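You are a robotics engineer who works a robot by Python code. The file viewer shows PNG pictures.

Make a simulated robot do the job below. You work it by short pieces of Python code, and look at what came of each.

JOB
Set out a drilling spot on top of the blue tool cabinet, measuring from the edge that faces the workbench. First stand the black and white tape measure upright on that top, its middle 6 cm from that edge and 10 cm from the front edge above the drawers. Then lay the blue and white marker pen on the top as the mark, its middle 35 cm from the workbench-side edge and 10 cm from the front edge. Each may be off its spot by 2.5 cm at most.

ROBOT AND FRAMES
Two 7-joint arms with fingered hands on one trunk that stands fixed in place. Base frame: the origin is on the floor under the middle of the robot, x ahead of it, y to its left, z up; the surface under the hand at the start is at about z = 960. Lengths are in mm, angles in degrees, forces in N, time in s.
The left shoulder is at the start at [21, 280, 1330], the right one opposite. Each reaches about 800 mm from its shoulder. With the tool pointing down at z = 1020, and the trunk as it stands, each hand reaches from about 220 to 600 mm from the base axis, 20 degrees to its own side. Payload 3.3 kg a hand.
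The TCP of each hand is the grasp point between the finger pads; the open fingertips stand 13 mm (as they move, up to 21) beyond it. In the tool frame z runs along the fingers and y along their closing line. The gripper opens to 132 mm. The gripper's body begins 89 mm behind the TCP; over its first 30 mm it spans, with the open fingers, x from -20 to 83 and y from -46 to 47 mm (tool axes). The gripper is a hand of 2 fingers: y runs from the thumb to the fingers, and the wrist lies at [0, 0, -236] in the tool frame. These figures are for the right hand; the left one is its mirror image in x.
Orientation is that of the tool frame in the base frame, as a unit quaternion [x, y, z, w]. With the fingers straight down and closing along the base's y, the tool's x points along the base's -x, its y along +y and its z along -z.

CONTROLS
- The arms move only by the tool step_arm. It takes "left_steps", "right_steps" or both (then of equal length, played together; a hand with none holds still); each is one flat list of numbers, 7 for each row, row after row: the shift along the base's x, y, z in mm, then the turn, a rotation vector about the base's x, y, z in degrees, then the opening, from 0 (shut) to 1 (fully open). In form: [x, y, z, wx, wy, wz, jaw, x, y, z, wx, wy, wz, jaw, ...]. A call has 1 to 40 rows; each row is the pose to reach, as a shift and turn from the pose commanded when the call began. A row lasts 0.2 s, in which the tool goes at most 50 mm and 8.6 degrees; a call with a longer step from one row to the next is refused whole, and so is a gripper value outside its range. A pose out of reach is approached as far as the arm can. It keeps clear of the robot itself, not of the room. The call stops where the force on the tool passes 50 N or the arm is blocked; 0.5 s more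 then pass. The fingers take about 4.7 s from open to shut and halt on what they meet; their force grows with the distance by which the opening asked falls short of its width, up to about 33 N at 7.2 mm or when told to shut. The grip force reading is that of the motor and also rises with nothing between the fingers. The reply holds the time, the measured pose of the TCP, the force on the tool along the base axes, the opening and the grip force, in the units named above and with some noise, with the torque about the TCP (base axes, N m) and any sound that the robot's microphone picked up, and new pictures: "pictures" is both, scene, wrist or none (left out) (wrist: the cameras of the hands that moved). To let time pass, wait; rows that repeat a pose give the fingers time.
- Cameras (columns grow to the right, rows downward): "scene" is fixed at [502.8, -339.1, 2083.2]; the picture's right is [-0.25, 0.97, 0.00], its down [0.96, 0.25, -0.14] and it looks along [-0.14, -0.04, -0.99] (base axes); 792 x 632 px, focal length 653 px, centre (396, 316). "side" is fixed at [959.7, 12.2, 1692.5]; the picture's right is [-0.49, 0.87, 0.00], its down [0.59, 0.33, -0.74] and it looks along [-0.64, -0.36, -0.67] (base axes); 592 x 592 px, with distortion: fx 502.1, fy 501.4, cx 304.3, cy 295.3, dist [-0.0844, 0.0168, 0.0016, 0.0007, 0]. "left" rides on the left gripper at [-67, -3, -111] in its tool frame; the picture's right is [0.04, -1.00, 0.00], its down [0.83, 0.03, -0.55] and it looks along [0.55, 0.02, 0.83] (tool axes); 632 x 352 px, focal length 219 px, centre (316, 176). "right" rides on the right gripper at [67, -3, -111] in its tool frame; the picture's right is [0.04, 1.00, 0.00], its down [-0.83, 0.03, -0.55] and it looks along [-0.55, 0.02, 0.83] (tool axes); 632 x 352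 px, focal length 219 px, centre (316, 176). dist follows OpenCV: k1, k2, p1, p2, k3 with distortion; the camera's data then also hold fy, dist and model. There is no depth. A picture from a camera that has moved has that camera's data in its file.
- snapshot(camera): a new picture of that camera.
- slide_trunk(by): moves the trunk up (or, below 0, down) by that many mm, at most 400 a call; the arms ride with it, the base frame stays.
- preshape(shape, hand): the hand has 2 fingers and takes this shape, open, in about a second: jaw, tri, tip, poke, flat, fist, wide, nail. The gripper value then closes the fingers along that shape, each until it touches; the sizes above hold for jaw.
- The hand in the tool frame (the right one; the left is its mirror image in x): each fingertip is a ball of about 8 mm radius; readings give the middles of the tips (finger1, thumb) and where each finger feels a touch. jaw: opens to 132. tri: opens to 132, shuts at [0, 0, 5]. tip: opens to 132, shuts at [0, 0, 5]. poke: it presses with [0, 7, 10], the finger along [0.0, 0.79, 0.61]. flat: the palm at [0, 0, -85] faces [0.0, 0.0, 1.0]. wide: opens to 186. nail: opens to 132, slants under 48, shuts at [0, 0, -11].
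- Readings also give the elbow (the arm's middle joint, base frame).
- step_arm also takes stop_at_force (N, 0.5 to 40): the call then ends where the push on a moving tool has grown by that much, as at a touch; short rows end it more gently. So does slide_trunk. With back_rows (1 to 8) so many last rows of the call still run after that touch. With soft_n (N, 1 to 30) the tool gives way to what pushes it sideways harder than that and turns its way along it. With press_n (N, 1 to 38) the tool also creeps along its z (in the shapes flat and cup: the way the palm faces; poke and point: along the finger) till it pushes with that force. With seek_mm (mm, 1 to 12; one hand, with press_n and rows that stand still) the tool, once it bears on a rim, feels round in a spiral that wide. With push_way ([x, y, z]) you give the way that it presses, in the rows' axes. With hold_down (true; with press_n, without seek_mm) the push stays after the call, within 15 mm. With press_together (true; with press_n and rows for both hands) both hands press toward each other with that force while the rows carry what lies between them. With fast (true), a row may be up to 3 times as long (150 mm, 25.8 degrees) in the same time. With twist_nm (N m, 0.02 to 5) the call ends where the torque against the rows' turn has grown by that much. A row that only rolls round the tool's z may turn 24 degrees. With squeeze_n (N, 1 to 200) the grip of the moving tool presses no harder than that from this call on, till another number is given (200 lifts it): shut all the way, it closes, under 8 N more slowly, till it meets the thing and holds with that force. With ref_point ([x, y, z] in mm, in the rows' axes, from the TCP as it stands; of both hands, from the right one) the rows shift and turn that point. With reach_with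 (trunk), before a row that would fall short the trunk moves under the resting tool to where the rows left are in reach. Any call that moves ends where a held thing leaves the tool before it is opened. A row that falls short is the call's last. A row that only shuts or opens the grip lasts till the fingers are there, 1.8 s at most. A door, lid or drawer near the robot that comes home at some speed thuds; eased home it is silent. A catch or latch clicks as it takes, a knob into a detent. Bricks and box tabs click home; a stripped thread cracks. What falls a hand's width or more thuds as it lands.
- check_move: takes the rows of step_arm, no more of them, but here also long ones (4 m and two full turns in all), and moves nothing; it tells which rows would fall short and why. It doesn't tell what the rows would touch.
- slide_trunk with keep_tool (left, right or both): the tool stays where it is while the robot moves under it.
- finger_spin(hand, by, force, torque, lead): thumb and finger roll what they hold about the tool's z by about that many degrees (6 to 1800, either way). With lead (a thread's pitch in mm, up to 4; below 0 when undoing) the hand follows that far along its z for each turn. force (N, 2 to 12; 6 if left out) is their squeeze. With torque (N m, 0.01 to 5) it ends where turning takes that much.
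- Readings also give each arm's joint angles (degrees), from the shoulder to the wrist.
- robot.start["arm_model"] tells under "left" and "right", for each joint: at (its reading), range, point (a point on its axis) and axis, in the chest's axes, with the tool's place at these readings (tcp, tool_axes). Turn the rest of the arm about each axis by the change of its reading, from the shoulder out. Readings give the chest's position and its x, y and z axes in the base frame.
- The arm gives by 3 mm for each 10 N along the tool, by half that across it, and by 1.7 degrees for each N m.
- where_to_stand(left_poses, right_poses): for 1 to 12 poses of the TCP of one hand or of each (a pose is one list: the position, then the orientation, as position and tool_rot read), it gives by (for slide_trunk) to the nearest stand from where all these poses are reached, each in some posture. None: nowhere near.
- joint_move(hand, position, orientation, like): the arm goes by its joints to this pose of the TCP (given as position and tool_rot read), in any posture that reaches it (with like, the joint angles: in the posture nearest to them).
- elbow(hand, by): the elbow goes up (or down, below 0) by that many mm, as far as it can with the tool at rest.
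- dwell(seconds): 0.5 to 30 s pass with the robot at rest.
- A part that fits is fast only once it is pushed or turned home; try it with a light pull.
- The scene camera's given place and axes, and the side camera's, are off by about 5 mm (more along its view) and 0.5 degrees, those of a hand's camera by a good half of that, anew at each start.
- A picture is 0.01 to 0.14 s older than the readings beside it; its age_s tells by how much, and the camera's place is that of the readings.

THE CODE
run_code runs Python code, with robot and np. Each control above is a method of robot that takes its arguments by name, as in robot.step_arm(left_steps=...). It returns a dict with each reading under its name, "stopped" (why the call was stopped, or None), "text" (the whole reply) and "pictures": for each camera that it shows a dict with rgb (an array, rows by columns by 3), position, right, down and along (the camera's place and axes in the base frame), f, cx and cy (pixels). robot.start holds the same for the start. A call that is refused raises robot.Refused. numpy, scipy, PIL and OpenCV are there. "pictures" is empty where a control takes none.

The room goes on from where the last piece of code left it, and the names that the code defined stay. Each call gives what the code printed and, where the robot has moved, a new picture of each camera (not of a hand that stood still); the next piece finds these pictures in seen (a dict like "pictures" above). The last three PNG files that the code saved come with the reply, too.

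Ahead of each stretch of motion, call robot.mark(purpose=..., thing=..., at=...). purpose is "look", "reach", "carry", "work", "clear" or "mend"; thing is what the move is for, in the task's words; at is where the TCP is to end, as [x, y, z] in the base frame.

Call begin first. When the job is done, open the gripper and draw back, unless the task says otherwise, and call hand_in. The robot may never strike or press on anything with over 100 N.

Request:
begin()

```text
The code runs in /workdir/runs/start0.
time_s: 0.0
left_position: [346.2, -16.5, 1330.5]
left_tool_rot: [0.0, 1.0, 0.0, -0.001]
left_wrist_force: [0.5, 1.2, 0.3]
left_wrist_torque: [-0.03, 0.03, 0.0]
left_width: 131.8
left_grip_force: 0.1
left_shape: jaw
left_fingertips: [[-0.2, 73.8, 5.0], [-0.8, -75.9, 5.7]]
left_joint angles: [157.1, -20.3, -134.6, 65.2, -30.2, 83.6, -71.3]
left_elbow: [143.0, 159.7, 1565.9]
right_position: [335.3, -467.8, 1208.6]
right_tool_rot: [0.0, 1.0, 0.001, -0.001]
right_wrist_force: [0.2, 0.3, -0.4]
right_wrist_torque: [0.01, -0.04, 0.03]
right_width: 131.7
right_grip_force: 0.0
right_shape: jaw
right_fingertips: [[-0.4, 74.2, 4.8], [0.5, -73.6, 5.6]]
right_joint angles: [-17.8, 136.5, 16.9, 100.8, -71.9, 41.0, 32.3]
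right_elbow: [113.9, -475.3, 1529.3]
trunk travel left (down, up): [-611.0, 150.0]
chest position: [5.5, -3.3, 1328.7]
chest axes: [[1.0, 0.0, -0.0069], [0.0, 1.0, 0.0023], [0.0069, -0.0023, 1.0]]
at 0 s; pictures: scene, right, left, side
```

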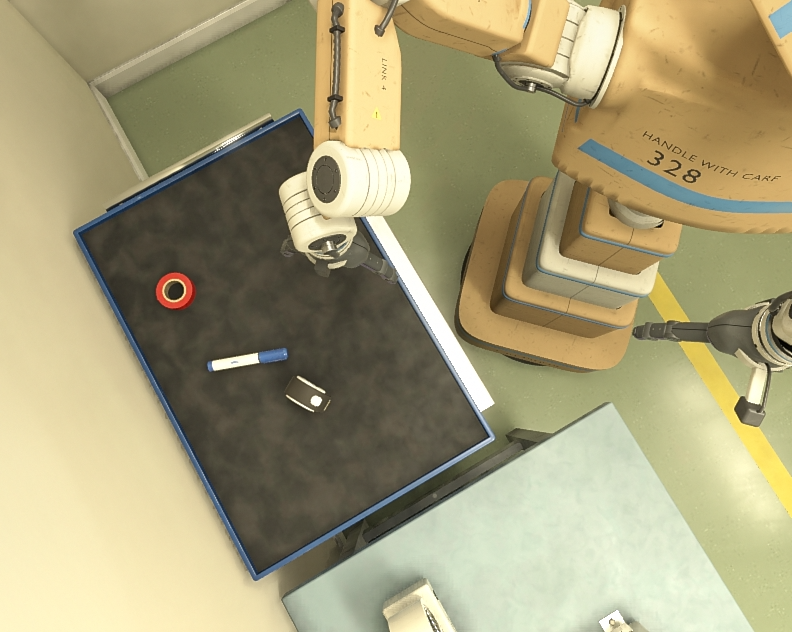

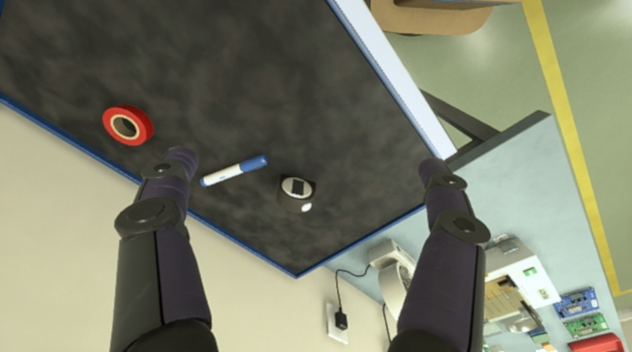

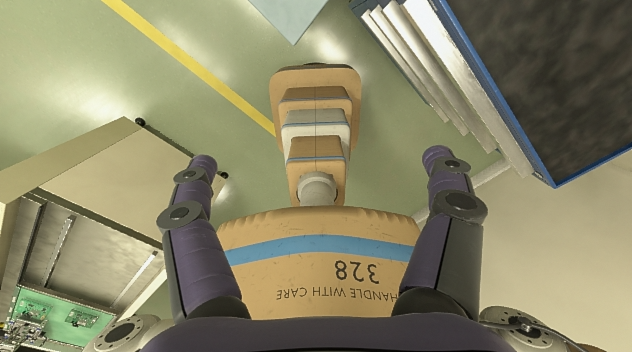

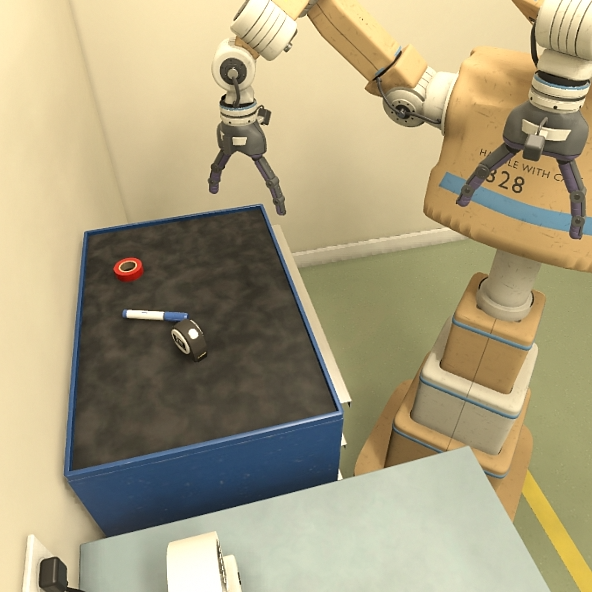

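```python
from PIL import Image
import cv2
S=robot.start
print(S.keys())
P=S['pictures']
for k,v in P.items():
    print(k,{a:(b if a!='rgb' else b.shape) for a,b in v.items()})
print(S['arm_model'])
def crop(p,box,scale,name):
    im=Image.fromarray(p['rgb']).crop(box); im=im.resize((im.width*scale,im.height*scale),Image.BICUBIC); im.save(name)
crop(P['scene'],(190,320,350,440),7,'a.png')
crop(P['side'],(105,290,225,380),9,'b.png')
crop(P['right'],(190,140,330,230),8,'c.png')
```

```text
dict_keys(['stopped', 'text', 'time_s', 'left_position', 'left_tool_rot', 'left_wrist_force', 'left_wrist_torque', 'left_width', 'left_grip_force', 'left_shape', 'left_fingertips', 'left_joint angles', 'left_elbow', 'right_position', 'right_tool_rot', 'right_wrist_force', 'right_wrist_torque', 'right_width', 'right_grip_force', 'right_shape', 'right_fingertips', 'right_joint angles', 'right_elbow', 'trunk travel left (down, up)', 'chest position', 'chest axes', 'pictures', 'arm_model'])
scene {'position': array([ 502.8, -339.1, 2083.2]), 'right': array([-0.2527,  0.9675,  0.    ]), 'down': array([ 0.9578,  0.2502, -0.1412]), 'along': array([-0.1366, -0.0357, -0.99  ]), 'f': 653.0, 'cx': 396.0, 'cy': 316.0, 'age_s': 0.037, 'rgb': (632, 792, 3)}
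right {'position': array([ 267.2, -470.9, 1320.2]), 'right': array([-4.150e-02,  9.992e-01,  6.000e-04]), 'down': array([0.8326, 0.0342, 0.5528]), 'along': array([ 0.5523,  0.0234, -0.8333]), 'f': 219.3, 'cx': 316.0, 'cy': 176.0, 'age_s': 0.022, 'rgb': (352, 632, 3)}
left {'position': array([ 413.2,  -18. , 1440.7]), 'right': array([-0.0414, -0.9992, -0.0025]), 'down': array([-0.8317,  0.0331,  0.5542]), 'along': array([-0.5536,  0.0249, -0.8324]), 'f': 219.3, 'cx': 316.0, 'cy': 176.0, 'age_s': 0.042, 'rgb': (352, 632, 3)}
side {'position': array([ 959.7,   12.2, 1692.5]), 'right': array([-0.4917,  0.8708,  0.    ]), 'down': array([ 0.5869,  0.3314, -0.7387]), 'along': array([-0.6433, -0.3632, -0.674 ]), 'f': 502.1, 'cx': 304.3, 'cy': 295.3, 'fy': 501.4, 'dist': array([-0.0844,  0.0168,  0.0016,  0.0007,  0.    ]), 'model': 'radial', 'age_s': 0.041, 'rgb': (592, 592, 3)}
{'left': {'at': [157.12, -20.26, -134.62, 65.25, -30.19, 83.58, -71.34], 'range': [[-66.0, 170.0], [-23.0, 147.0], [-147.0, 147.0], [2.0, 144.0], [-84.0, 84.0], [-115.0, 115.0], [-172.0, 172.0]], 'point': [[16.3, 217.3, 0.4], [16.3, 283.3, 0.3], [47.9, 253.2, 76.0], [137.4, 164.1, 238.4], [269.6, 14.4, 249.0], [336.3, -8.2, 241.8], [336.8, -8.3, 186.8]], 'axis': [[0.0, -1.0, 0.0023], [-0.9224, 0.0009, 0.3862], [-0.3623, 0.3442, -0.8662], [0.7505, 0.6588, -0.0521], [-0.0976, 0.0325, -0.9947], [0.3201, 0.9474, -0.0005], [-0.0085, 0.0034, 1.0]], 'slides': [False, False, False, False, False, False, False], 'tcp': [338.3, -9.0, 5.4], 'tool_axes': [[-1.0, 0.0001, -0.0085], [0.0001, 1.0, -0.0034], [0.0085, -0.0034, -1.0]]}, 'right': {'at': [-17.84, 136.49, 16.92, 100.76, -71.89, 41.0, 32.34], 'range': [[-66.0, 170.0], [-23.0, 147.0], [-147.0, 147.0], [2.0, 144.0], [-84.0, 84.0], [-115.0, 115.0], [-172.0, 172.0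]], 'point': [[16.3, -211.1, 1.4], [16.3, -277.1, 1.6], [35.5, -337.1, 62.1], [107.9, -471.2, 200.5], [300.2, -422.7, 174.1], [325.5, -462.2, 121.0], [326.0, -462.3, 66.1]], 'axis': [[0.0, -1.0, 0.0023], [-0.9528, 0.0007, 0.3036], [0.2202, -0.6868, 0.6927], [-0.0773, 0.6956, 0.7143], [0.3979, -0.6354, 0.6618], [0.8449, 0.5349, 0.0056], [0.0088, -0.0035, -1.0]], 'slides': [False, False, False, False, False, False, False], 'tcp': [327.6, -463.0, -115.3], 'tool_axes': [[-1.0, 0.0001, -0.0088], [0.0001, 1.0, -0.0034], [0.0088, -0.0035, -1.0]]}}
at 0 s; pictures: a.png, b.png, c.png
```

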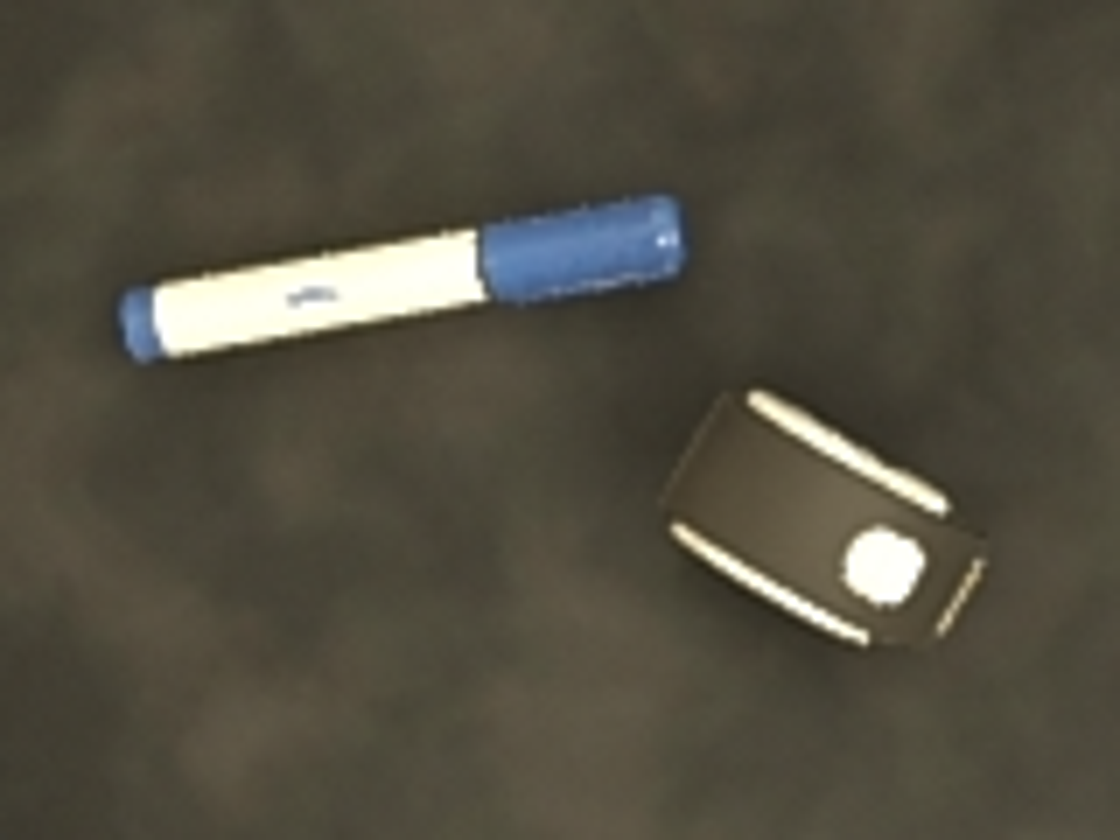

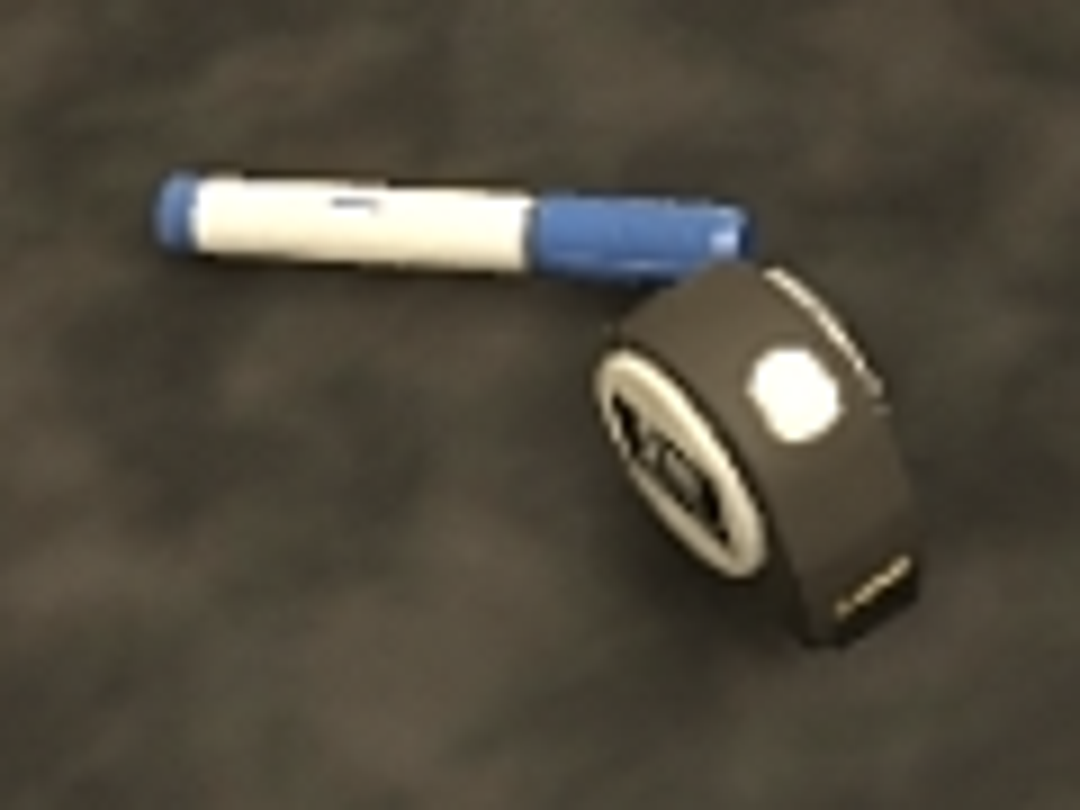

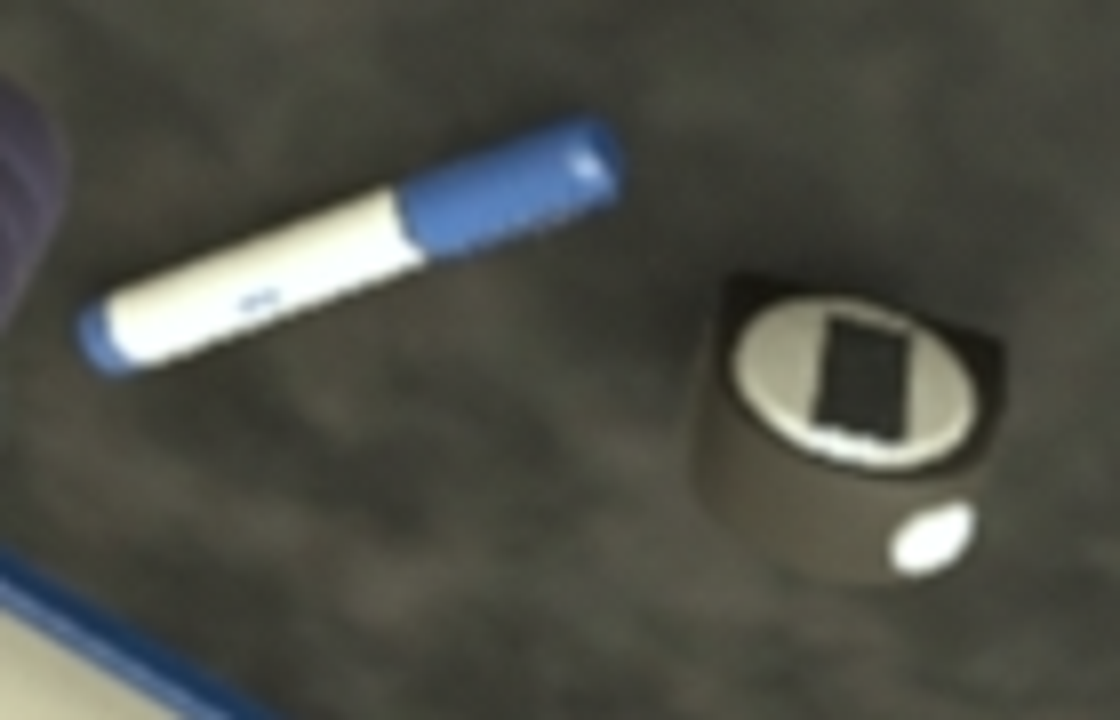

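```python
from PIL import ImageDraw
def tiles(items,name,r=16,s=12,cols=4):
    W=2*r*s
    rows=(len(items)+cols-1)//cols
    out=Image.new('RGB',(W*cols,W*rows))
    for i,(p,(u,v)) in enumerate(items):
        im=Image.fromarray(p['rgb']).crop((u-r,v-r,u+r,v+r)).resize((W,W),Image.BICUBIC)
        d=ImageDraw.Draw(im)
        for k in range(-r,r,4):
            d.line([((k+r)*s,0),((k+r)*s,6)],fill=(255,0,0)); d.text(((k+r)*s+2,6),str(u+k),fill=(255,0,0))
            d.line([(0,(k+r)*s),(6,(k+r)*s)],fill=(255,0,0)); d.text((8,(k+r)*s-4),str(v+k),fill=(255,0,0))
        out.paste(im,((i%cols)*W,(i//cols)*W))
    out.save(name)
tiles([(P['scene'],(492,438)),(P['scene'],(256,577)),(P['scene'],(77,233)),(P['scene'],(301,112)),
       (P['side'],(340,413)),(P['side'],(68,474)),(P['side'],(86,233)),(P['side'],(262,207)),
       (P['right'],(297,275)),(P['left'],(555,185))],'a.png')
crop(P['side'],(40,180,400,560),3,'b.png')
crop(P['left'],(330,0,632,220),4,'c.png')
```

```text
at 0 s; pictures: a.png, b.png, c.png
```

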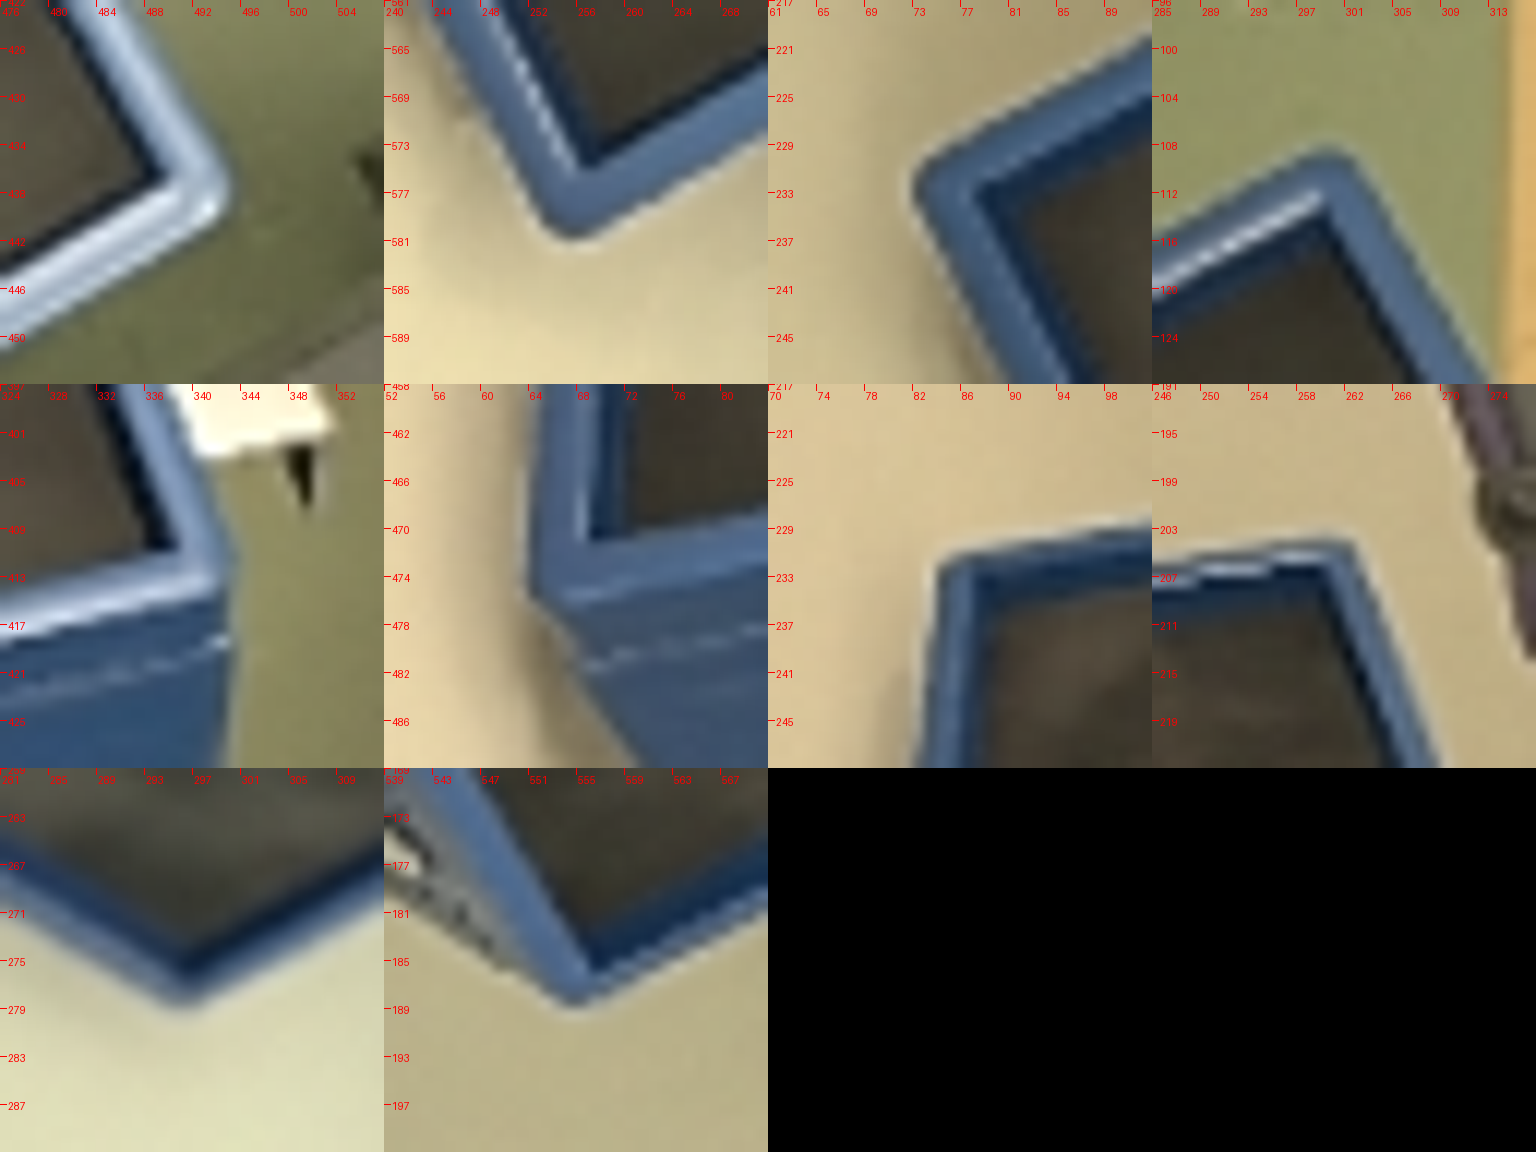

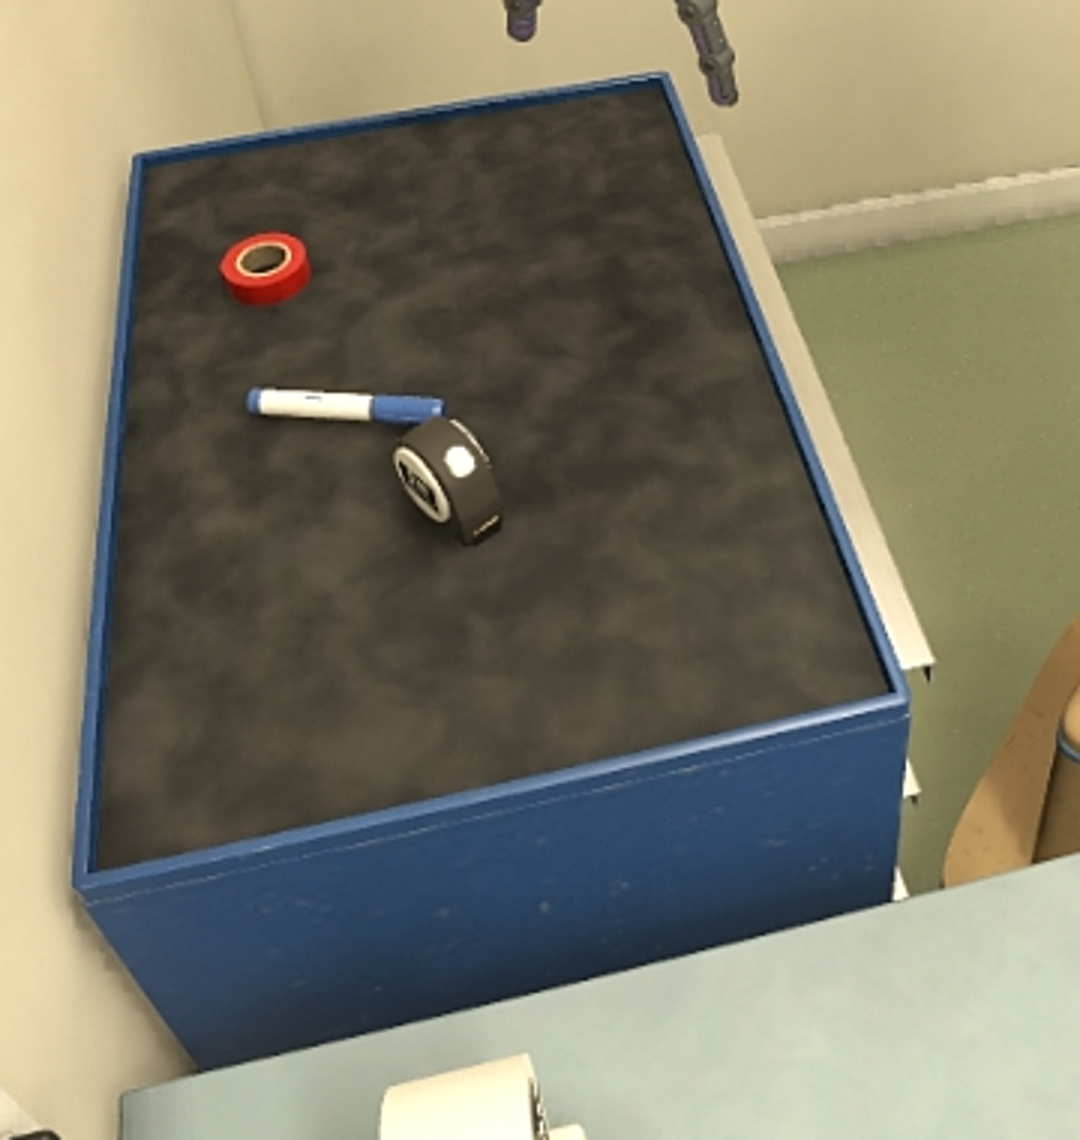

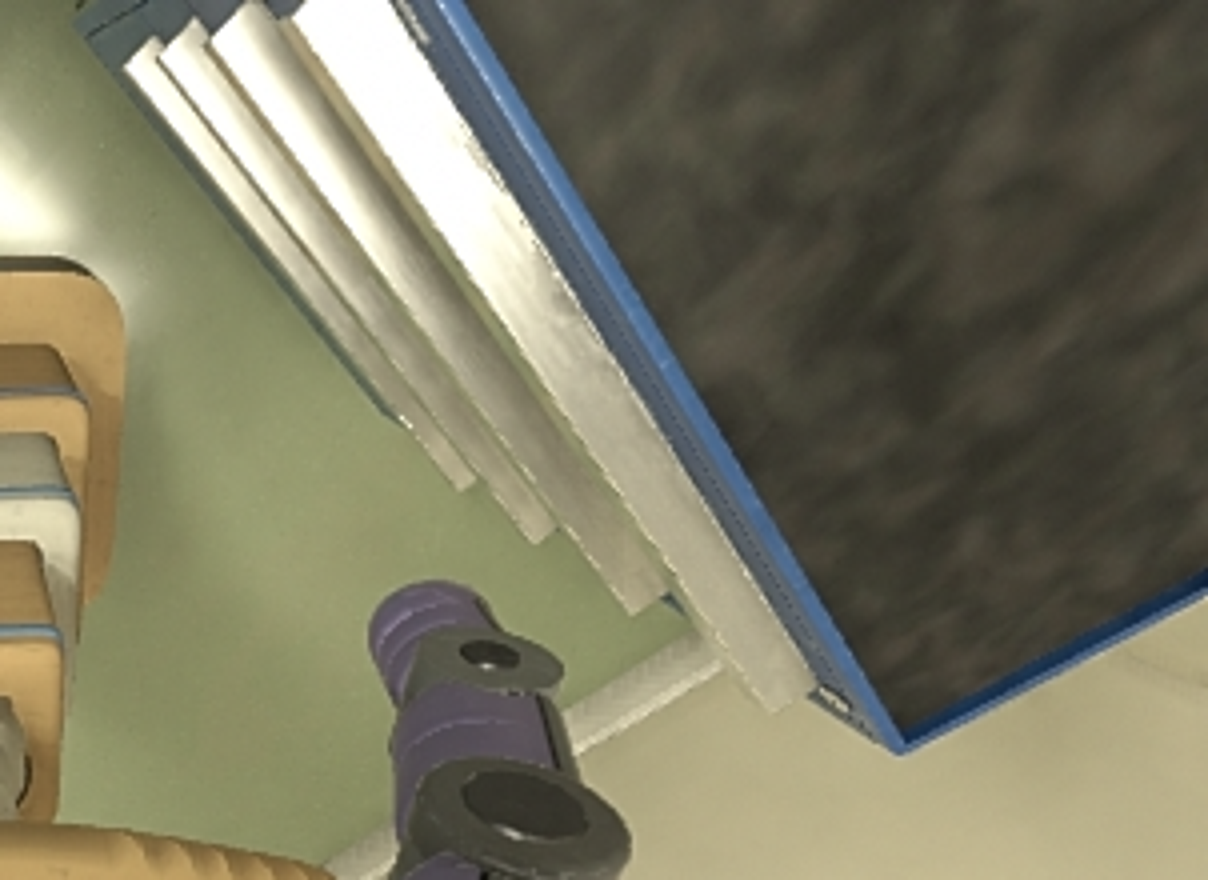

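```python
def ray(p,u,v):
    if 'dist' in p:
        K=np.array([[p['f'],0,p['cx']],[0,p['fy'],p['cy']],[0,0,1]])
        x,y=cv2.undistortPointsIter(np.array([[[u,v]]],float),K,np.array(p['dist']),None,None,(cv2.TERM_CRITERIA_COUNT,50,0))[0,0]
    else:
        x,y=(u-p['cx'])/p['f'],(v-p['cy'])/p['f']
    d=x*np.array(p['right'])+y*np.array(p['down'])+np.array(p['along'])
    return np.array(p['position'],float),d/np.linalg.norm(d)
def onz(p,u,v,z):
    o,d=ray(p,u,v); return o+d*(z-o[2])/d[2]
def tri(obs):
    A=np.zeros((3,3));b=np.zeros(3);rs=[]
    for p,u,v in obs:
        o,d=ray(p,u,v);M=np.eye(3)-np.outer(d,d);A+=M;b+=M@o;rs.append((o,M))
    X=np.linalg.solve(A,b)
    return X,[round(float(np.linalg.norm(M@(X-o))),1) for o,M in rs]
def proj(p,X):
    d=np.array(X,float)-p['position'];z=d@p['along'];x=d@p['right']/z;y=d@p['down']/z
    if 'dist' in p:
        k1,k2,p1,p2,k3=p['dist'];r2=x*x+y*y;k=1+k1*r2+k2*r2*r2
        x,y=x*k+2*p1*x*y+p2*(r2+2*x*x),y*k+p1*(r2+2*y*y)+2*p2*x*y
    return np.array([p['cx']+p['f']*x,p['cy']+p.get('fy',p['f'])*y])
np.set_printoptions(precision=1,suppress=True)
sc,sd,rc,lc=P['scene'],P['side'],P['right'],P['left']
# inner top corners of rim
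obs={'FW':[(sc,490.2,436.8),(sd,339,410.8)],
'BW':[(sc,256.5,575.5),(sd,69,471.3),(rc,296.3,276.3)],
'BF':[(sc,77.8,232.8),(sd,86.5,232.7)],
'FF':[(sc,299.5,112.7),(sd,260,206),(lc,556,186)]}
C={}
for k,o in obs.items():
    X,e=tri(o);C[k]=X;print(k,X,e,[onz(p,u,v,972) for p,u,v in o])
for a,b in [('FW','BW'),('BW','BF'),('BF','FF'),('FF','FW')]:
    d=C[b]-C[a];print(a,b,np.linalg.norm(d),np.degrees(np.arctan2(d[1],d[0])))
ob={'button':[(sc,190+884/7,320+566/7),(sd,105+795/9,290+394/9),(rc,190+933/8,140+539/8)],
'pen_tail':[(sc,190+122/7,320+325/7),(sd,105+157/9,290+210/9),(rc,190+85/8,140+348/8)],
'pen_cap':[(sc,190+686/7,320+234/7),(sd,105+752/9,290+242/9),(rc,190+615/8,140+158/8)],
'pen_mid':[(sc,190+482/7,320+265/7),(sd,105+530/9,290+234/9),(rc,190+410/8,140+222/8)],
'roll':[(sc,174.5,290.5),(sd,128,266.5),(rc,124,126)]}
for k,o in ob.items():
    X,e=tri(o);C[k]=X;print(k,X,e,[onz(p,u,v,X[2]) for p,u,v in o])
```

```text
FW [ 507.2 -176.9  986.6] [0.2, 0.2] [array([ 507.3, -174.9,  972. ]), array([ 497.7, -180.7,  972. ])]
BW [ 814.7 -494.   979.8] [4.8, 3.7, 6.6] [array([ 819.4, -491. ,  972. ]), array([ 810.6, -496.4,  972. ]), array([ 829.1, -501.3,  972. ])]
BF [ 350.7 -947.1  988. ] [0.9, 0.9] [array([ 347.9, -955.3,  972. ]), array([ 337.4, -969.8,  972. ])]
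FF [  40.  -639.1  977.5] [1.6, 6.9, 7.9] [array([  36. , -640.5,  972. ]), array([  22.6, -652.2,  972. ]), array([  44.6, -635.6,  972. ])]
FW BW 441.7811703944401 -45.88056217697081
BW BF 648.5491981499139 -135.67731302628326
BF FF 437.72143215245245 135.24956840847742
FF FW 657.2193609359339 44.6877001904497
button [ 521.  -469.5 1033.8] [4.3, 3.6, 7.0] [array([ 522.3, -465.3, 1033.8]), array([ 519.1, -466.4, 1033.8]), array([ 522.8, -476.4, 1033.8])]
pen_tail [ 513.  -668.   985.9] [4.6, 3.0, 7.4] [array([ 514.1, -663.4,  985.9]), array([ 514.1, -663.8,  985.9]), array([ 514.5, -676.5,  985.9])]
pen_cap [ 457.  -541.9  986.6] [3.9, 3.5, 6.3] [array([ 459. , -538.4,  986.6]), array([ 455.6, -538.5,  986.6]), array([ 457.9, -548.3,  986.6])]
pen_mid [ 476.9 -588.9  984.1] [4.7, 2.7, 6.9] [array([ 478.4, -584.3,  984.1]), array([ 476.6, -585.8,  984.1]), array([ 477.7, -596.2,  984.1])]
roll [ 403.1 -755.   995.6] [3.6, 2.0, 5.3] [array([ 405.3, -751.9,  995.6]), array([ 404.3, -752. ,  995.6]), array([ 402.1, -761.4,  995.6])]
at 0 s; pictures: none, as the robot has not moved
```

```python
from scipy.spatial.transform import Rotation as R
def tips(s,h):
    return [np.array(s[h+'_position'])+R.from_quat(s[h+'_tool_rot']).apply(t) for t in ([0,74.2,5],[0,-74.8,5])]
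T={h:tips(S,h) for h in('left','right')}
items=[]
for cam,hs in(('side',('left','right')),('scene',('left','right')),('right',('right',)),('left',('left',))):
    for h in hs:
        for i,t in enumerate(T[h]):
            uv=proj(P[cam],t);d=np.linalg.norm(t-P[cam]['position'])
            print(cam,h,i,uv,'r px',8*P[cam]['f']/d)
            items.append((P[cam],(int(round(uv[0])),int(round(uv[1])))))
tiles(items,'a.png',r=24,s=8)
```

```text
side left 0 [571.7 237.8] r px 5.607334309017496
side left 1 [458.9 205.4] r px 5.5607060027932
side right 0 [277.9 215.7] r px 4.509470109043347
side right 1 [210.2 194.5] r px 4.149973648376725
scene left 0 [761.1 364.5] r px 6.007828275731433
scene left 1 [635.2 332.3] r px 6.430100709444694
scene right 0 [388.4 279.6] r px 5.824382829204519
scene right 1 [284.  252.9] r px 5.6882594193052665
right right 0 [435.5 167.9] r px 11.283761355761797
right right 1 [193.3 159. ] r px 11.467370449476347
left left 0 [198.  166.9] r px 11.44642440999208
left left 1 [443.6 158.4] r px 11.534552216317918
at 0 s; pictures: a.png
```

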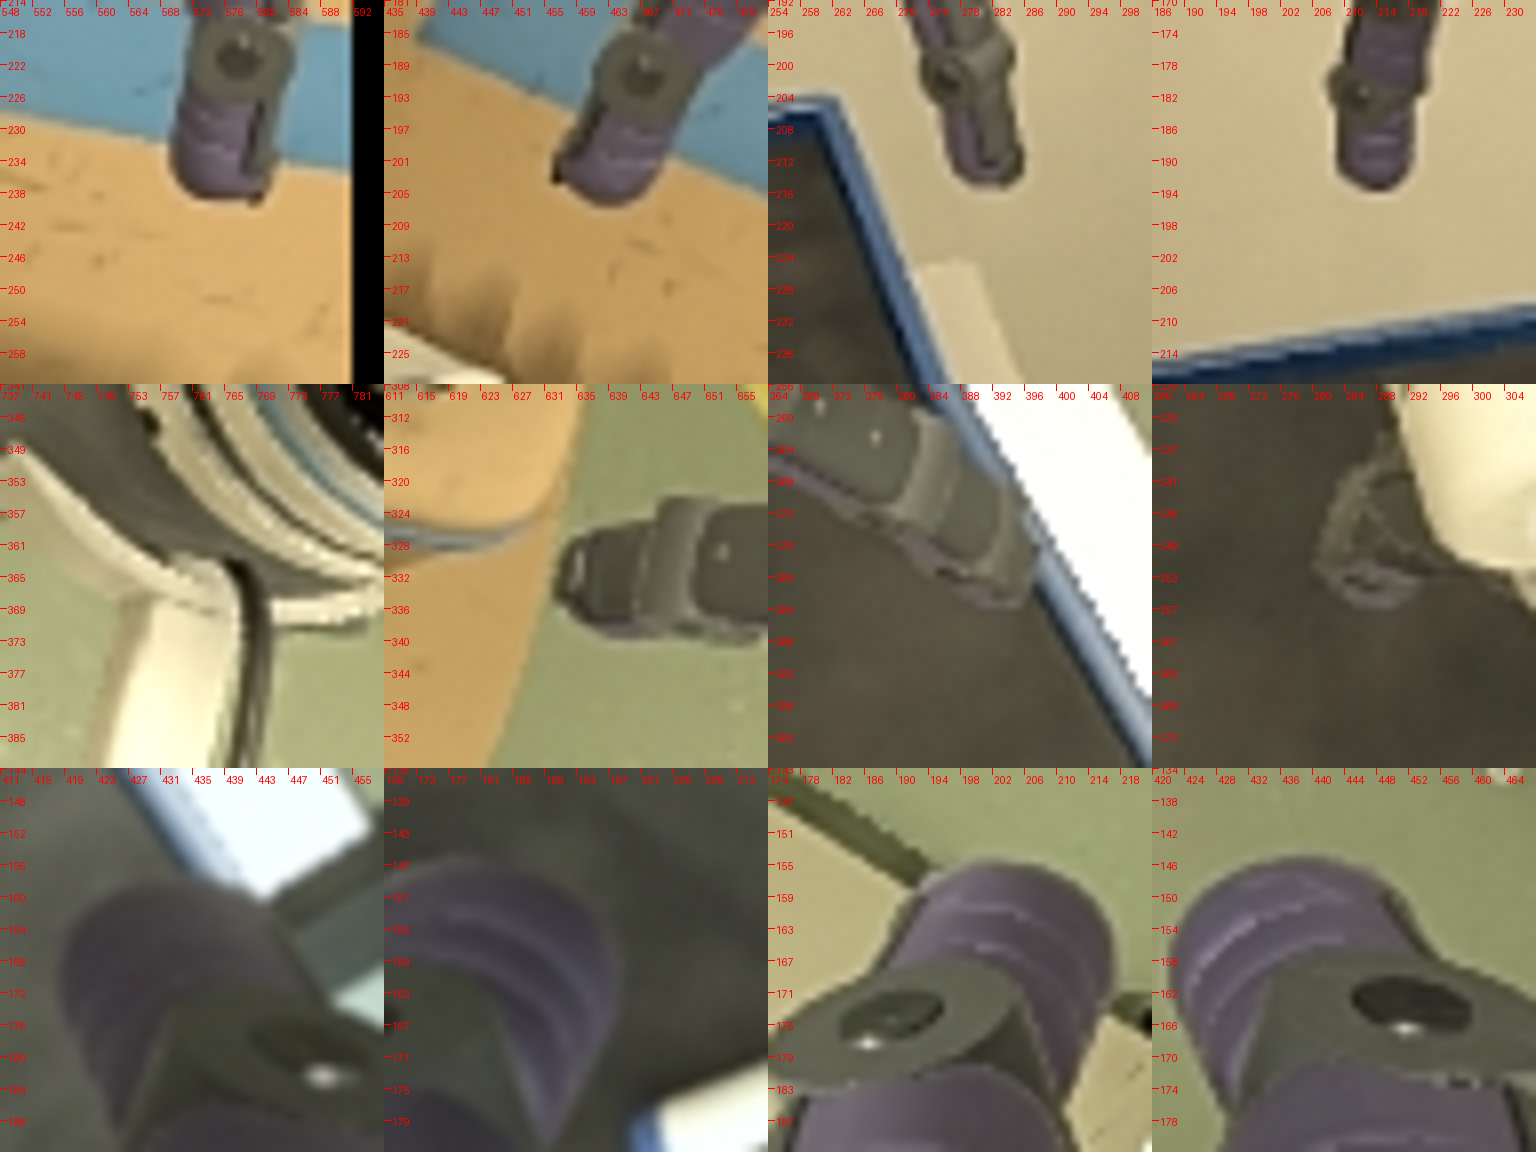

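```python
from scipy.optimize import least_squares
cams=['scene','side','right','left']
def corr(p,c):
    B=np.array([p['right'],p['down'],p['along']]).T
    U,_,Vt=np.linalg.svd(B);B=U@Vt
    q=dict(p);q['position']=np.array(p['position'])+B@c[:3]
    B2=B@R.from_rotvec(np.radians(c[3:])).as_matrix()
    q['right'],q['down'],q['along']=B2.T
    return q
def nm(p): return [k for k in cams if P[k] is p][0]
OBS=[]  # (camname,pic,point,u,v,sigma)
for k,o in {**obs,**ob}.items():
    for p,u,v in o: OBS.append((nm(p),p,k,u,v,0.6 if k in obs or k in('button','pen_mid') else 1.0))
FIX={'l0':T['left'][0],'l1':T['left'][1],'r0':T['right'][0],'r1':T['right'][1]}
OBS+=[('side',sd,'l0',575.5,233.3,1),('side',sd,'l1',462.7,201.3,1),('side',sd,'r0',281.3,211,1),('side',sd,'r1',214,190.5,1),
('scene',sc,'l1',639,333,1.5),('scene',sc,'r0',391,278.3,1.5),('scene',sc,'r1',287.5,251.3,1.5),
('right',rc,'r0',432.8,170.5,2),('right',rc,'r1',184,159.5,2),('left',lc,'l0',203.3,167,2),('left',lc,'l1',436.6,157.5,2)]
# workbench corner
OBS+=[('scene',sc,'wb',611,402,1),('side',sd,'wb',469,447,1),('right',rc,'wb',552,114,1.5),('left',lc,'wb',294,45,1)]
free=list(ob)+['wb']
def unpack(x):
    cc={k:x[6*i:6*i+6] for i,k in enumerate(cams)}
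    x0,y0,z0,a,L,D=x[24:30]
    eu=np.array([np.cos(a),np.sin(a),0]);ev=np.array([-np.sin(a),np.cos(a),0])
    O=np.array([x0,y0,z0])
    pts={'FW':O,'FF':O+L*eu,'BW':O+D*ev,'BF':O+L*eu+D*ev,**FIX}
    for i,k in enumerate(free): pts[k]=x[30+3*i:33+3*i]
    return cc,pts,eu,ev
def res(x):
    cc,pts,_,_=unpack(x);r=[]
    for c,p,k,u,v,s in OBS: r+=list((proj(corr(p,cc[c]),pts[k])-(u,v))/s)
    for c in cams:
        f=1 if c in('scene','side') else .6
        r+=list(cc[c]/(f*np.array([4,4,8,.4,.4,.4])))
    return np.array(r)
def solve():
    C['wb']=tri([(p,u,v) for c,p,k,u,v,s in OBS if k=='wb'])[0]
    x=np.r_[np.zeros(24),507,-177,980,np.radians(-135),652,440,np.concatenate([tri([(p,u,v) for c,p,kk,u,v,s in OBS if kk==k])[0] for k in free])]
    sol=least_squares(res,x,x_scale='jac')
    cov=np.linalg.inv(sol.jac.T@sol.jac)
    cc,pts,eu,ev=unpack(sol.x)
    for c in cams: print(c,np.round(cc[c],2).tolist())
    for k in pts: print(k,pts[k])
    print(np.degrees(sol.x[27]),sol.x[28:30],'sd',np.sqrt(np.diag(cov))[24:33],'cost',sol.cost)
    print([(o[0],o[2],np.round(sol.fun[2*i:2*i+2]*o[5],1).tolist()) for i,o in enumerate(OBS) if np.abs(sol.fun[2*i:2*i+2]).max()>1.3])
    return cc,pts,eu,ev
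cc,pts,eu,ev=solve()
```

```text
scene [0.77, 0.8, 1.85, -0.01, -0.38, -0.22]
side [-3.99, 2.86, -1.93, -0.28, -0.12, -0.05]
right [2.86, -1.2, 4.28, 0.08, 0.3, -0.08]
left [-0.22, 0.59, -7.28, -0.06, 0.13, 0.1]
FW [ 508.7 -181.2  972.8]
FF [  40.5 -648.1  972.8]
BW [ 821.4 -494.8  972.8]
BF [ 353.2 -961.7  972.8]
l0 [ 346.2   57.7 1325.5]
l1 [ 346.2  -91.3 1325.5]
r0 [ 335.3 -393.6 1203.7]
r1 [ 335.3 -542.6 1203.5]
button [ 525.5 -471.2 1026.5]
pen_tail [ 518.7 -672.7  975.6]
pen_cap [ 461.6 -544.9  977.1]
pen_mid [ 481.9 -592.5  974.1]
roll [ 407.5 -763.5  982.3]
wb [390.4  35.8 859.9]
-135.0841050702337 [661.2 442.9] sd [1.4 1.  2.  0.  2.2 1.5 1.2 1.1 1.8] cost 11.034058430331477
[]
at 0 s; pictures: none, as the robot has not moved
```

```python
scc,sdc,rcc=corr(sc,cc['scene']),corr(sd,cc['side']),corr(rc,cc['right'])
# outer corner of rim
for uv in [(495.3,438.3),(255.3,581.8),(71.8,231.2),(300.5,107.3)]:
    X=onz(scc,*uv,971);print('outer',X,(X-pts['FW'])@eu,(X-pts['FW'])@ev)
d1,e=tri([(scc,190+848/7,320+452/7),(rcc,190+856/8,140+382/8)]);print('disc near',d1,e)
d2,e=tri([(scc,190+770/7,320+585/7),(sdc,105+678/9,290+464/9)]);print('disc far',d2,e)
z=(d1[2]+d2[2])/2
q=[onz(scc,190+u/7,320+v/7,z) for u,v in[(750,395),(947,510),(672,526),(868,640),(728,392),(660,505)]]
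print(np.array(q));print([np.degrees(np.arctan2(*(q[i+1]-q[i])[1::-1])) for i in(0,2)],np.linalg.norm(q[1]-q[0]))
print('front',[onz(scc,190+u/7,320+v/7,968) for u,v in[(990,540),(928,648)]])
print('base near',[onz(rcc,190+u/8,140+v/8,962) for u,v in[(727,268),(1006,342)]])
print('base front',[onz(sdc,105+u/9,290+v/9,962) for u,v in[(812,648),(918,600)]])
O=pts['FW']-7*(eu+ev)
spotT=O+60*eu+100*ev;spotP=O+350*eu+100*ev
print(O,spotT,spotP)
R0=R.from_quat([0,1,0,0])
def ori(yaw,lean=0):
    # yaw: turn about z from the start pose; lean: about tool y (positive: fingers tilt toward the tool's +x)
    return R.from_euler('z',yaw,degrees=True)*R0*R.from_euler('y',lean,degrees=True)
def pose(p,r): return list(map(float,p))+list(map(float,r.as_quat()))
for name,pp in dict(tape=[pose([518,-487,995],ori(74.5)),pose([537,-284,995],ori(74.5)),pose([518,-487,1090],ori(74.5))],
   pen0=[pose([490,-609,972],ori(114)),pose([331,-489,972],ori(114))],
   pen10=[pose([490,-609,972],ori(114,10)),pose([331,-489,972],ori(114,10))],
   pen20=[pose([490,-609,972],ori(114,20)),pose([331,-489,972],ori(114,20))]).items():
    print(name,robot.where_to_stand(right_poses=pp)['text'])
p0=np.array(S['right_position']);r0=R.from_quat(S['right_tool_rot'])
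def row(p,r,j,p0,r0): return list(map(float,np.r_[np.array(p)-p0,np.degrees((r*r0.inv()).as_rotvec()),j]))
for yaw in(74.5,-105.5):
  for lean in(0,10,20):
    sg=1 if yaw>0 else -1
    W=[([518,-487,1090],ori(yaw)),([518,-487,995],ori(yaw)),([518,-487,1040],ori(yaw)),([537,-284,1040],ori(yaw)),([537,-284,995],ori(yaw)),([537,-284,1080],ori(yaw)),
    ([490,-609,1060],ori(yaw+39.5,sg*lean)),([490,-609,972],ori(yaw+39.5,sg*lean)),([490,-609,1020],ori(yaw+39.5,sg*lean)),([331,-489,1020],ori(yaw+39.5,sg*lean)),([331,-489,972],ori(yaw+39.5,sg*lean))]
    print(yaw,lean,robot.check_move(right_steps=sum([row(p,r,1,p0,r0) for p,r in W],[]))['text'])
```

```text
outer [ 508.9 -171.9  971. ] -6.751051295076397 -6.4360516744545455
outer [ 832.4 -494.2  971. ] -8.226592955145064 450.12493059900174
outer [ 352.7 -974.1  971. ] 670.3286761792851 451.3670252367564
outer [  29.3 -649.4  971. ] 670.0914024264271 -6.985291028908523
disc near [ 502.2 -489.8 1002.1] [0.0, 0.0]
disc far [ 536.4 -498.8 1000.3] [0.6, 0.6]
[[ 495.3 -515.9 1001.2]
 [ 509.3 -463.7 1001.2]
 [ 529.5 -525.1 1001.2]
 [ 543.1 -473.3 1001.2]
 [ 496.  -521.1 1001.2]
 [ 525.5 -529.2 1001.2]]
[np.float64(75.03253388574457), np.float64(75.26318633839442)] 54.081781484657625
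front [array([ 513.7, -455.5,  968. ]), array([ 542.5, -463. ,  968. ])]
base near [array([ 499.4, -523.5,  962. ]), array([ 518.3, -455.6,  962. ])]
base front [array([ 538.7, -468.3,  962. ]), array([ 517.1, -457. ,  962. ])]
[ 508.7 -171.3  972.8] [ 536.8 -284.5  972.8] [ 331.5 -489.3  972.8]
tape by: None
pen0 by: None
pen10 by: None
pen20 by: -100.0
74.5 0 right hand would fall short: row 1, 2, 3, 4, 5, 6, 7, 8, 9, 10 (row 1: joint 1, 2, 5 at its end (1 is at the shoulder); short by 59.0 mm and 20.0 degrees; another posture of the arm reaches the last pose; with reach_with the robot looks for a place from which the rows are in reach)
right fingertips at the last pose, as now bent (base frame): [[261.0, -519.0, 967.0], [397.0, -458.0, 968.0]]
74.5 10 right hand would fall short: row 1, 2, 3, 4, 5, 6, 7, 8, 9 (row 1: joint 1, 2, 5 at its end (1 is at the shoulder); short by 59.0 mm and 20.0 degrees; another posture of the arm reaches the last pose; with reach_with the robot looks for a place from which the rows are in reach)
right fingertips at the last pose, as now bent (base frame): [[262.0, -519.0, 967.0], [397.0, -459.0, 968.0]]
74.5 20 right hand would fall short: row 1, 2, 3, 4, 5, 6, 7, 8, 9 (row 1: joint 1, 2, 5 at its end (1 is at the shoulder); short by 59.0 mm and 20.0 degrees; another posture of the arm reaches the last pose; with reach_with the robot looks for a place from which the rows are in reach)
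right fingertips at the last pose, as now bent (base frame): [[262.0, -520.0, 968.0], [397.0, -460.0, 968.0]]
-105.5 0 right hand would fall short: row 1, 2, 3, 4, 5, 6, 7, 8, 9, 10 (row 1: joint 1, 2, 5 at its end (1 is at the shoulder); short by 61.0 mm and 29.0 degrees; another posture of the arm reaches the last pose; with reach_with the robot looks for a place from which the rows are in reach)
right fingertips at the last pose, as now bent (base frame): [[397.0, -458.0, 967.0], [261.0, -519.0, 968.0]]
-105.5 10 right hand would fall short: row 1, 2, 3, 4, 5, 6, 7, 8, 9 (row 1: joint 1, 2, 5 at its end (1 is at the shoulder); short by 61.0 mm and 29.0 degrees; another posture of the arm reaches the last pose; with reach_with the robot looks for a place from which the rows are in reach)
right fingertips at the last pose, as now bent (base frame): [[397.0, -459.0, 967.0], [262.0, -519.0, 968.0]]
-105.5 20 right hand would fall short: row 1, 2, 3, 4, 5, 6, 7, 8, 9 (row 1: joint 1, 2, 5 at its end (1 is at the shoulder); short by 61.0 mm and 29.0 degrees; another posture of the arm reaches the last pose; with reach_with the robot looks for a place from which the rows are in reach)
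right fingertips at the last pose, as now bent (base frame): [[397.0, -460.0, 968.0], [262.0, -520.0, 968.0]]
at 0 s; pictures: scene, side
```

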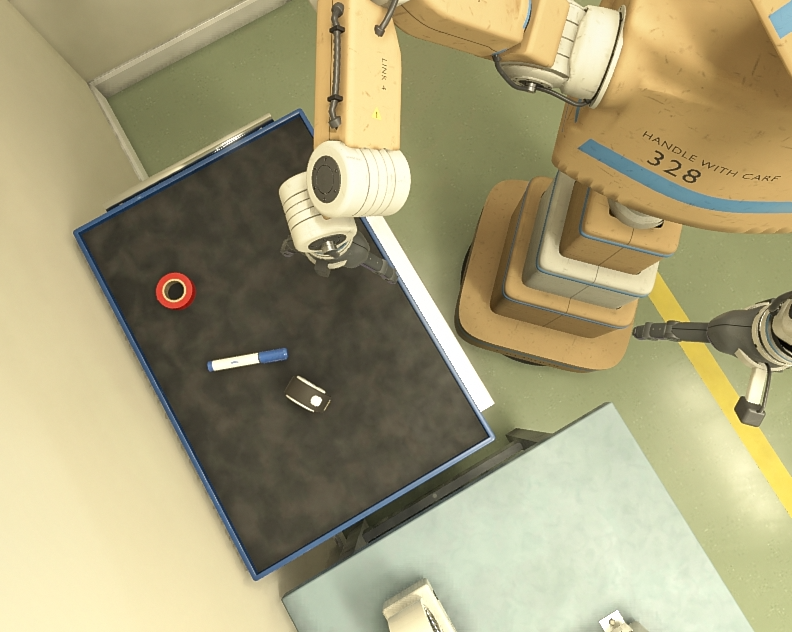

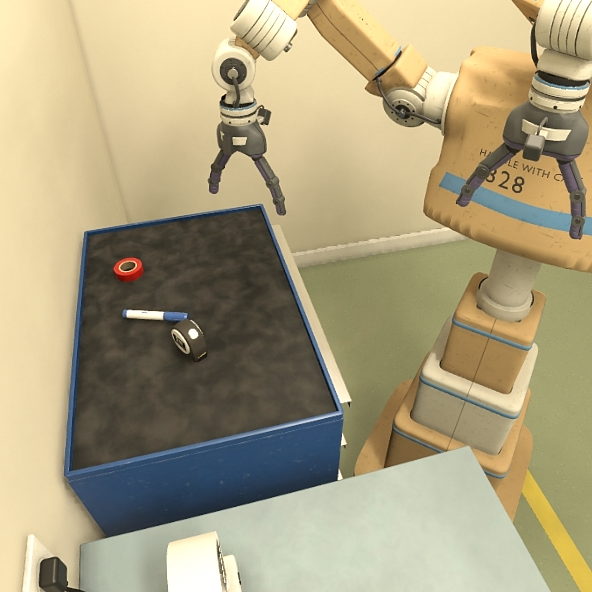

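```python
AM=S['arm_model']
def fk(q,h='right',dz=0,s=S,full=False):
    m=AM[h];Rm=np.eye(3);t=np.zeros(3);J=[]
    for i in range(7):
        a=np.array(m['axis'][i]);a/=np.linalg.norm(a);p=np.array(m['point'][i])
        J.append(Rm@p+t)
        Ri=R.from_rotvec(a*np.radians(q[i]-m['at'][i])).as_matrix()
        t=t+Rm@(p-Ri@p);Rm=Rm@Ri
    Cx=np.array(s['chest axes']).T;c=np.array(s['chest position'])+[0,0,dz]
    pos=Cx@(Rm@np.array(m['tcp'])+t)+c;Ro=Cx@Rm@np.array(m['tool_axes']).T
    if full: return pos,Ro,[Cx@j+c for j in J]
    return pos,Ro
q0=np.array(S['right_joint angles'])
print(fk(q0,full=True))
rng=np.array(AM['right']['range'])
def ik(p,r,qi,dz=0,margin=3):
    Rt=r.as_matrix();mid=rng.mean(1);half=(rng[:,1]-rng[:,0])/2
    def f(q):
        a,B=fk(q,dz=dz)
        return np.r_[a-p,4*np.degrees(R.from_matrix(B@Rt.T).as_rotvec()),0.3*((q-mid)/half)**3]
    s=least_squares(f,np.clip(qi,rng[:,0]+margin+.1,rng[:,1]-margin-.1),bounds=(rng[:,0]+margin,rng[:,1]-margin),max_nfev=60)
    return s.x,np.linalg.norm(s.fun[:6])
for e in (2,10,20,30,40,60):
    q=q0.copy();q[3]=e;_,_,J=fk(q,full=True);print(e,np.linalg.norm(J[5]-J[1]))
def ori2(yaw,ly=0,lx=0): return R.from_euler('z',yaw,degrees=True)*R0*R.from_euler('y',ly,degrees=True)*R.from_euler('x',lx,degrees=True)
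sh=fk(q0,full=True)[2][1]
for nm_,p,yaw in(('tape',[519,-494,998],75),('pen',[490,-609,972],114)):
    for ly in(0,10,20,30,45):
        for lx in(0,10):
            r=ori2(yaw,ly,lx);w=np.array(p)-236*r.apply([0,0,1])
            print(nm_,ly,lx,'z',np.round(r.apply([0,0,1]),2).tolist(),[(round(np.linalg.norm(w-sh-[0,0,dz])),round(ik(p,r,q0,dz)[1])) for dz in(0,-100)])
```

```text
(array([ 332.1, -466.1, 1210.2]), array([[-1., -0.,  0.],
       [-0.,  1., -0.],
       [-0., -0., -1.]]), [array([  21.8, -214.4, 1329.5]), array([  21.8, -280.4, 1329.6]), array([  41.4, -340.5, 1389.8]), array([ 114.7, -474.9, 1527.5]), array([ 306.8, -426.3, 1499.8]), array([ 331.7, -465.7, 1446.5]), array([ 331.8, -465.7, 1391.6])])
2 516.612105984034
10 518.7004487591748
20 517.8834942818057
30 513.2662406393249
40 504.88766807855296
60 477.1633050571584
tape 0 0 z [0.0, 0.0, -1.0] [(549, 51), (541, 35)]
tape 0 10 z [0.17, -0.04, -0.98] [(510, 27), (501, 4)]
tape 10 0 z [-0.04, -0.17, -0.98] [(546, 62), (537, 45)]
tape 10 10 z [0.12, -0.21, -0.97] [(506, 39), (496, 16)]
tape 20 0 z [-0.09, -0.33, -0.94] [(547, 78), (536, 58)]
tape 20 10 z [0.08, -0.37, -0.93] [(507, 56), (495, 31)]
tape 30 0 z [-0.13, -0.48, -0.87] [(552, 97), (538, 74)]
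tape 30 10 z [0.04, -0.52, -0.85] [(513, 76), (497, 49)]
tape 45 0 z [-0.18, -0.68, -0.71] [(567, 130), (547, 105)]
tape 45 10 z [-0.01, -0.72, -0.7] [(529, 111), (507, 81)]
pen 0 0 z [0.0, 0.0, -1.0] [(585, 66), (572, 31)]
pen 0 10 z [0.16, 0.07, -0.98] [(566, 52), (553, 13)]
pen 10 0 z [0.07, -0.16, -0.98] [(552, 52), (538, 16)]
pen 10 10 z [0.23, -0.09, -0.97] [(532, 36), (517, 0)]
pen 20 0 z [0.14, -0.31, -0.94] [(522, 43), (506, 3)]
pen 20 10 z [0.3, -0.24, -0.93] [(502, 26), (484, 0)]
pen 30 0 z [0.2, -0.46, -0.87] [(499, 41), (478, 0)]
pen 30 10 z [0.36, -0.38, -0.85] [(478, 24), (455, 0)]
pen 45 0 z [0.29, -0.65, -0.71] [(477, 55), (447, 0)]
pen 45 10 z [0.44, -0.57, -0.7] [(456, 38), (423, 0)]
at 0 s; pictures: none, as the robot has not moved
```

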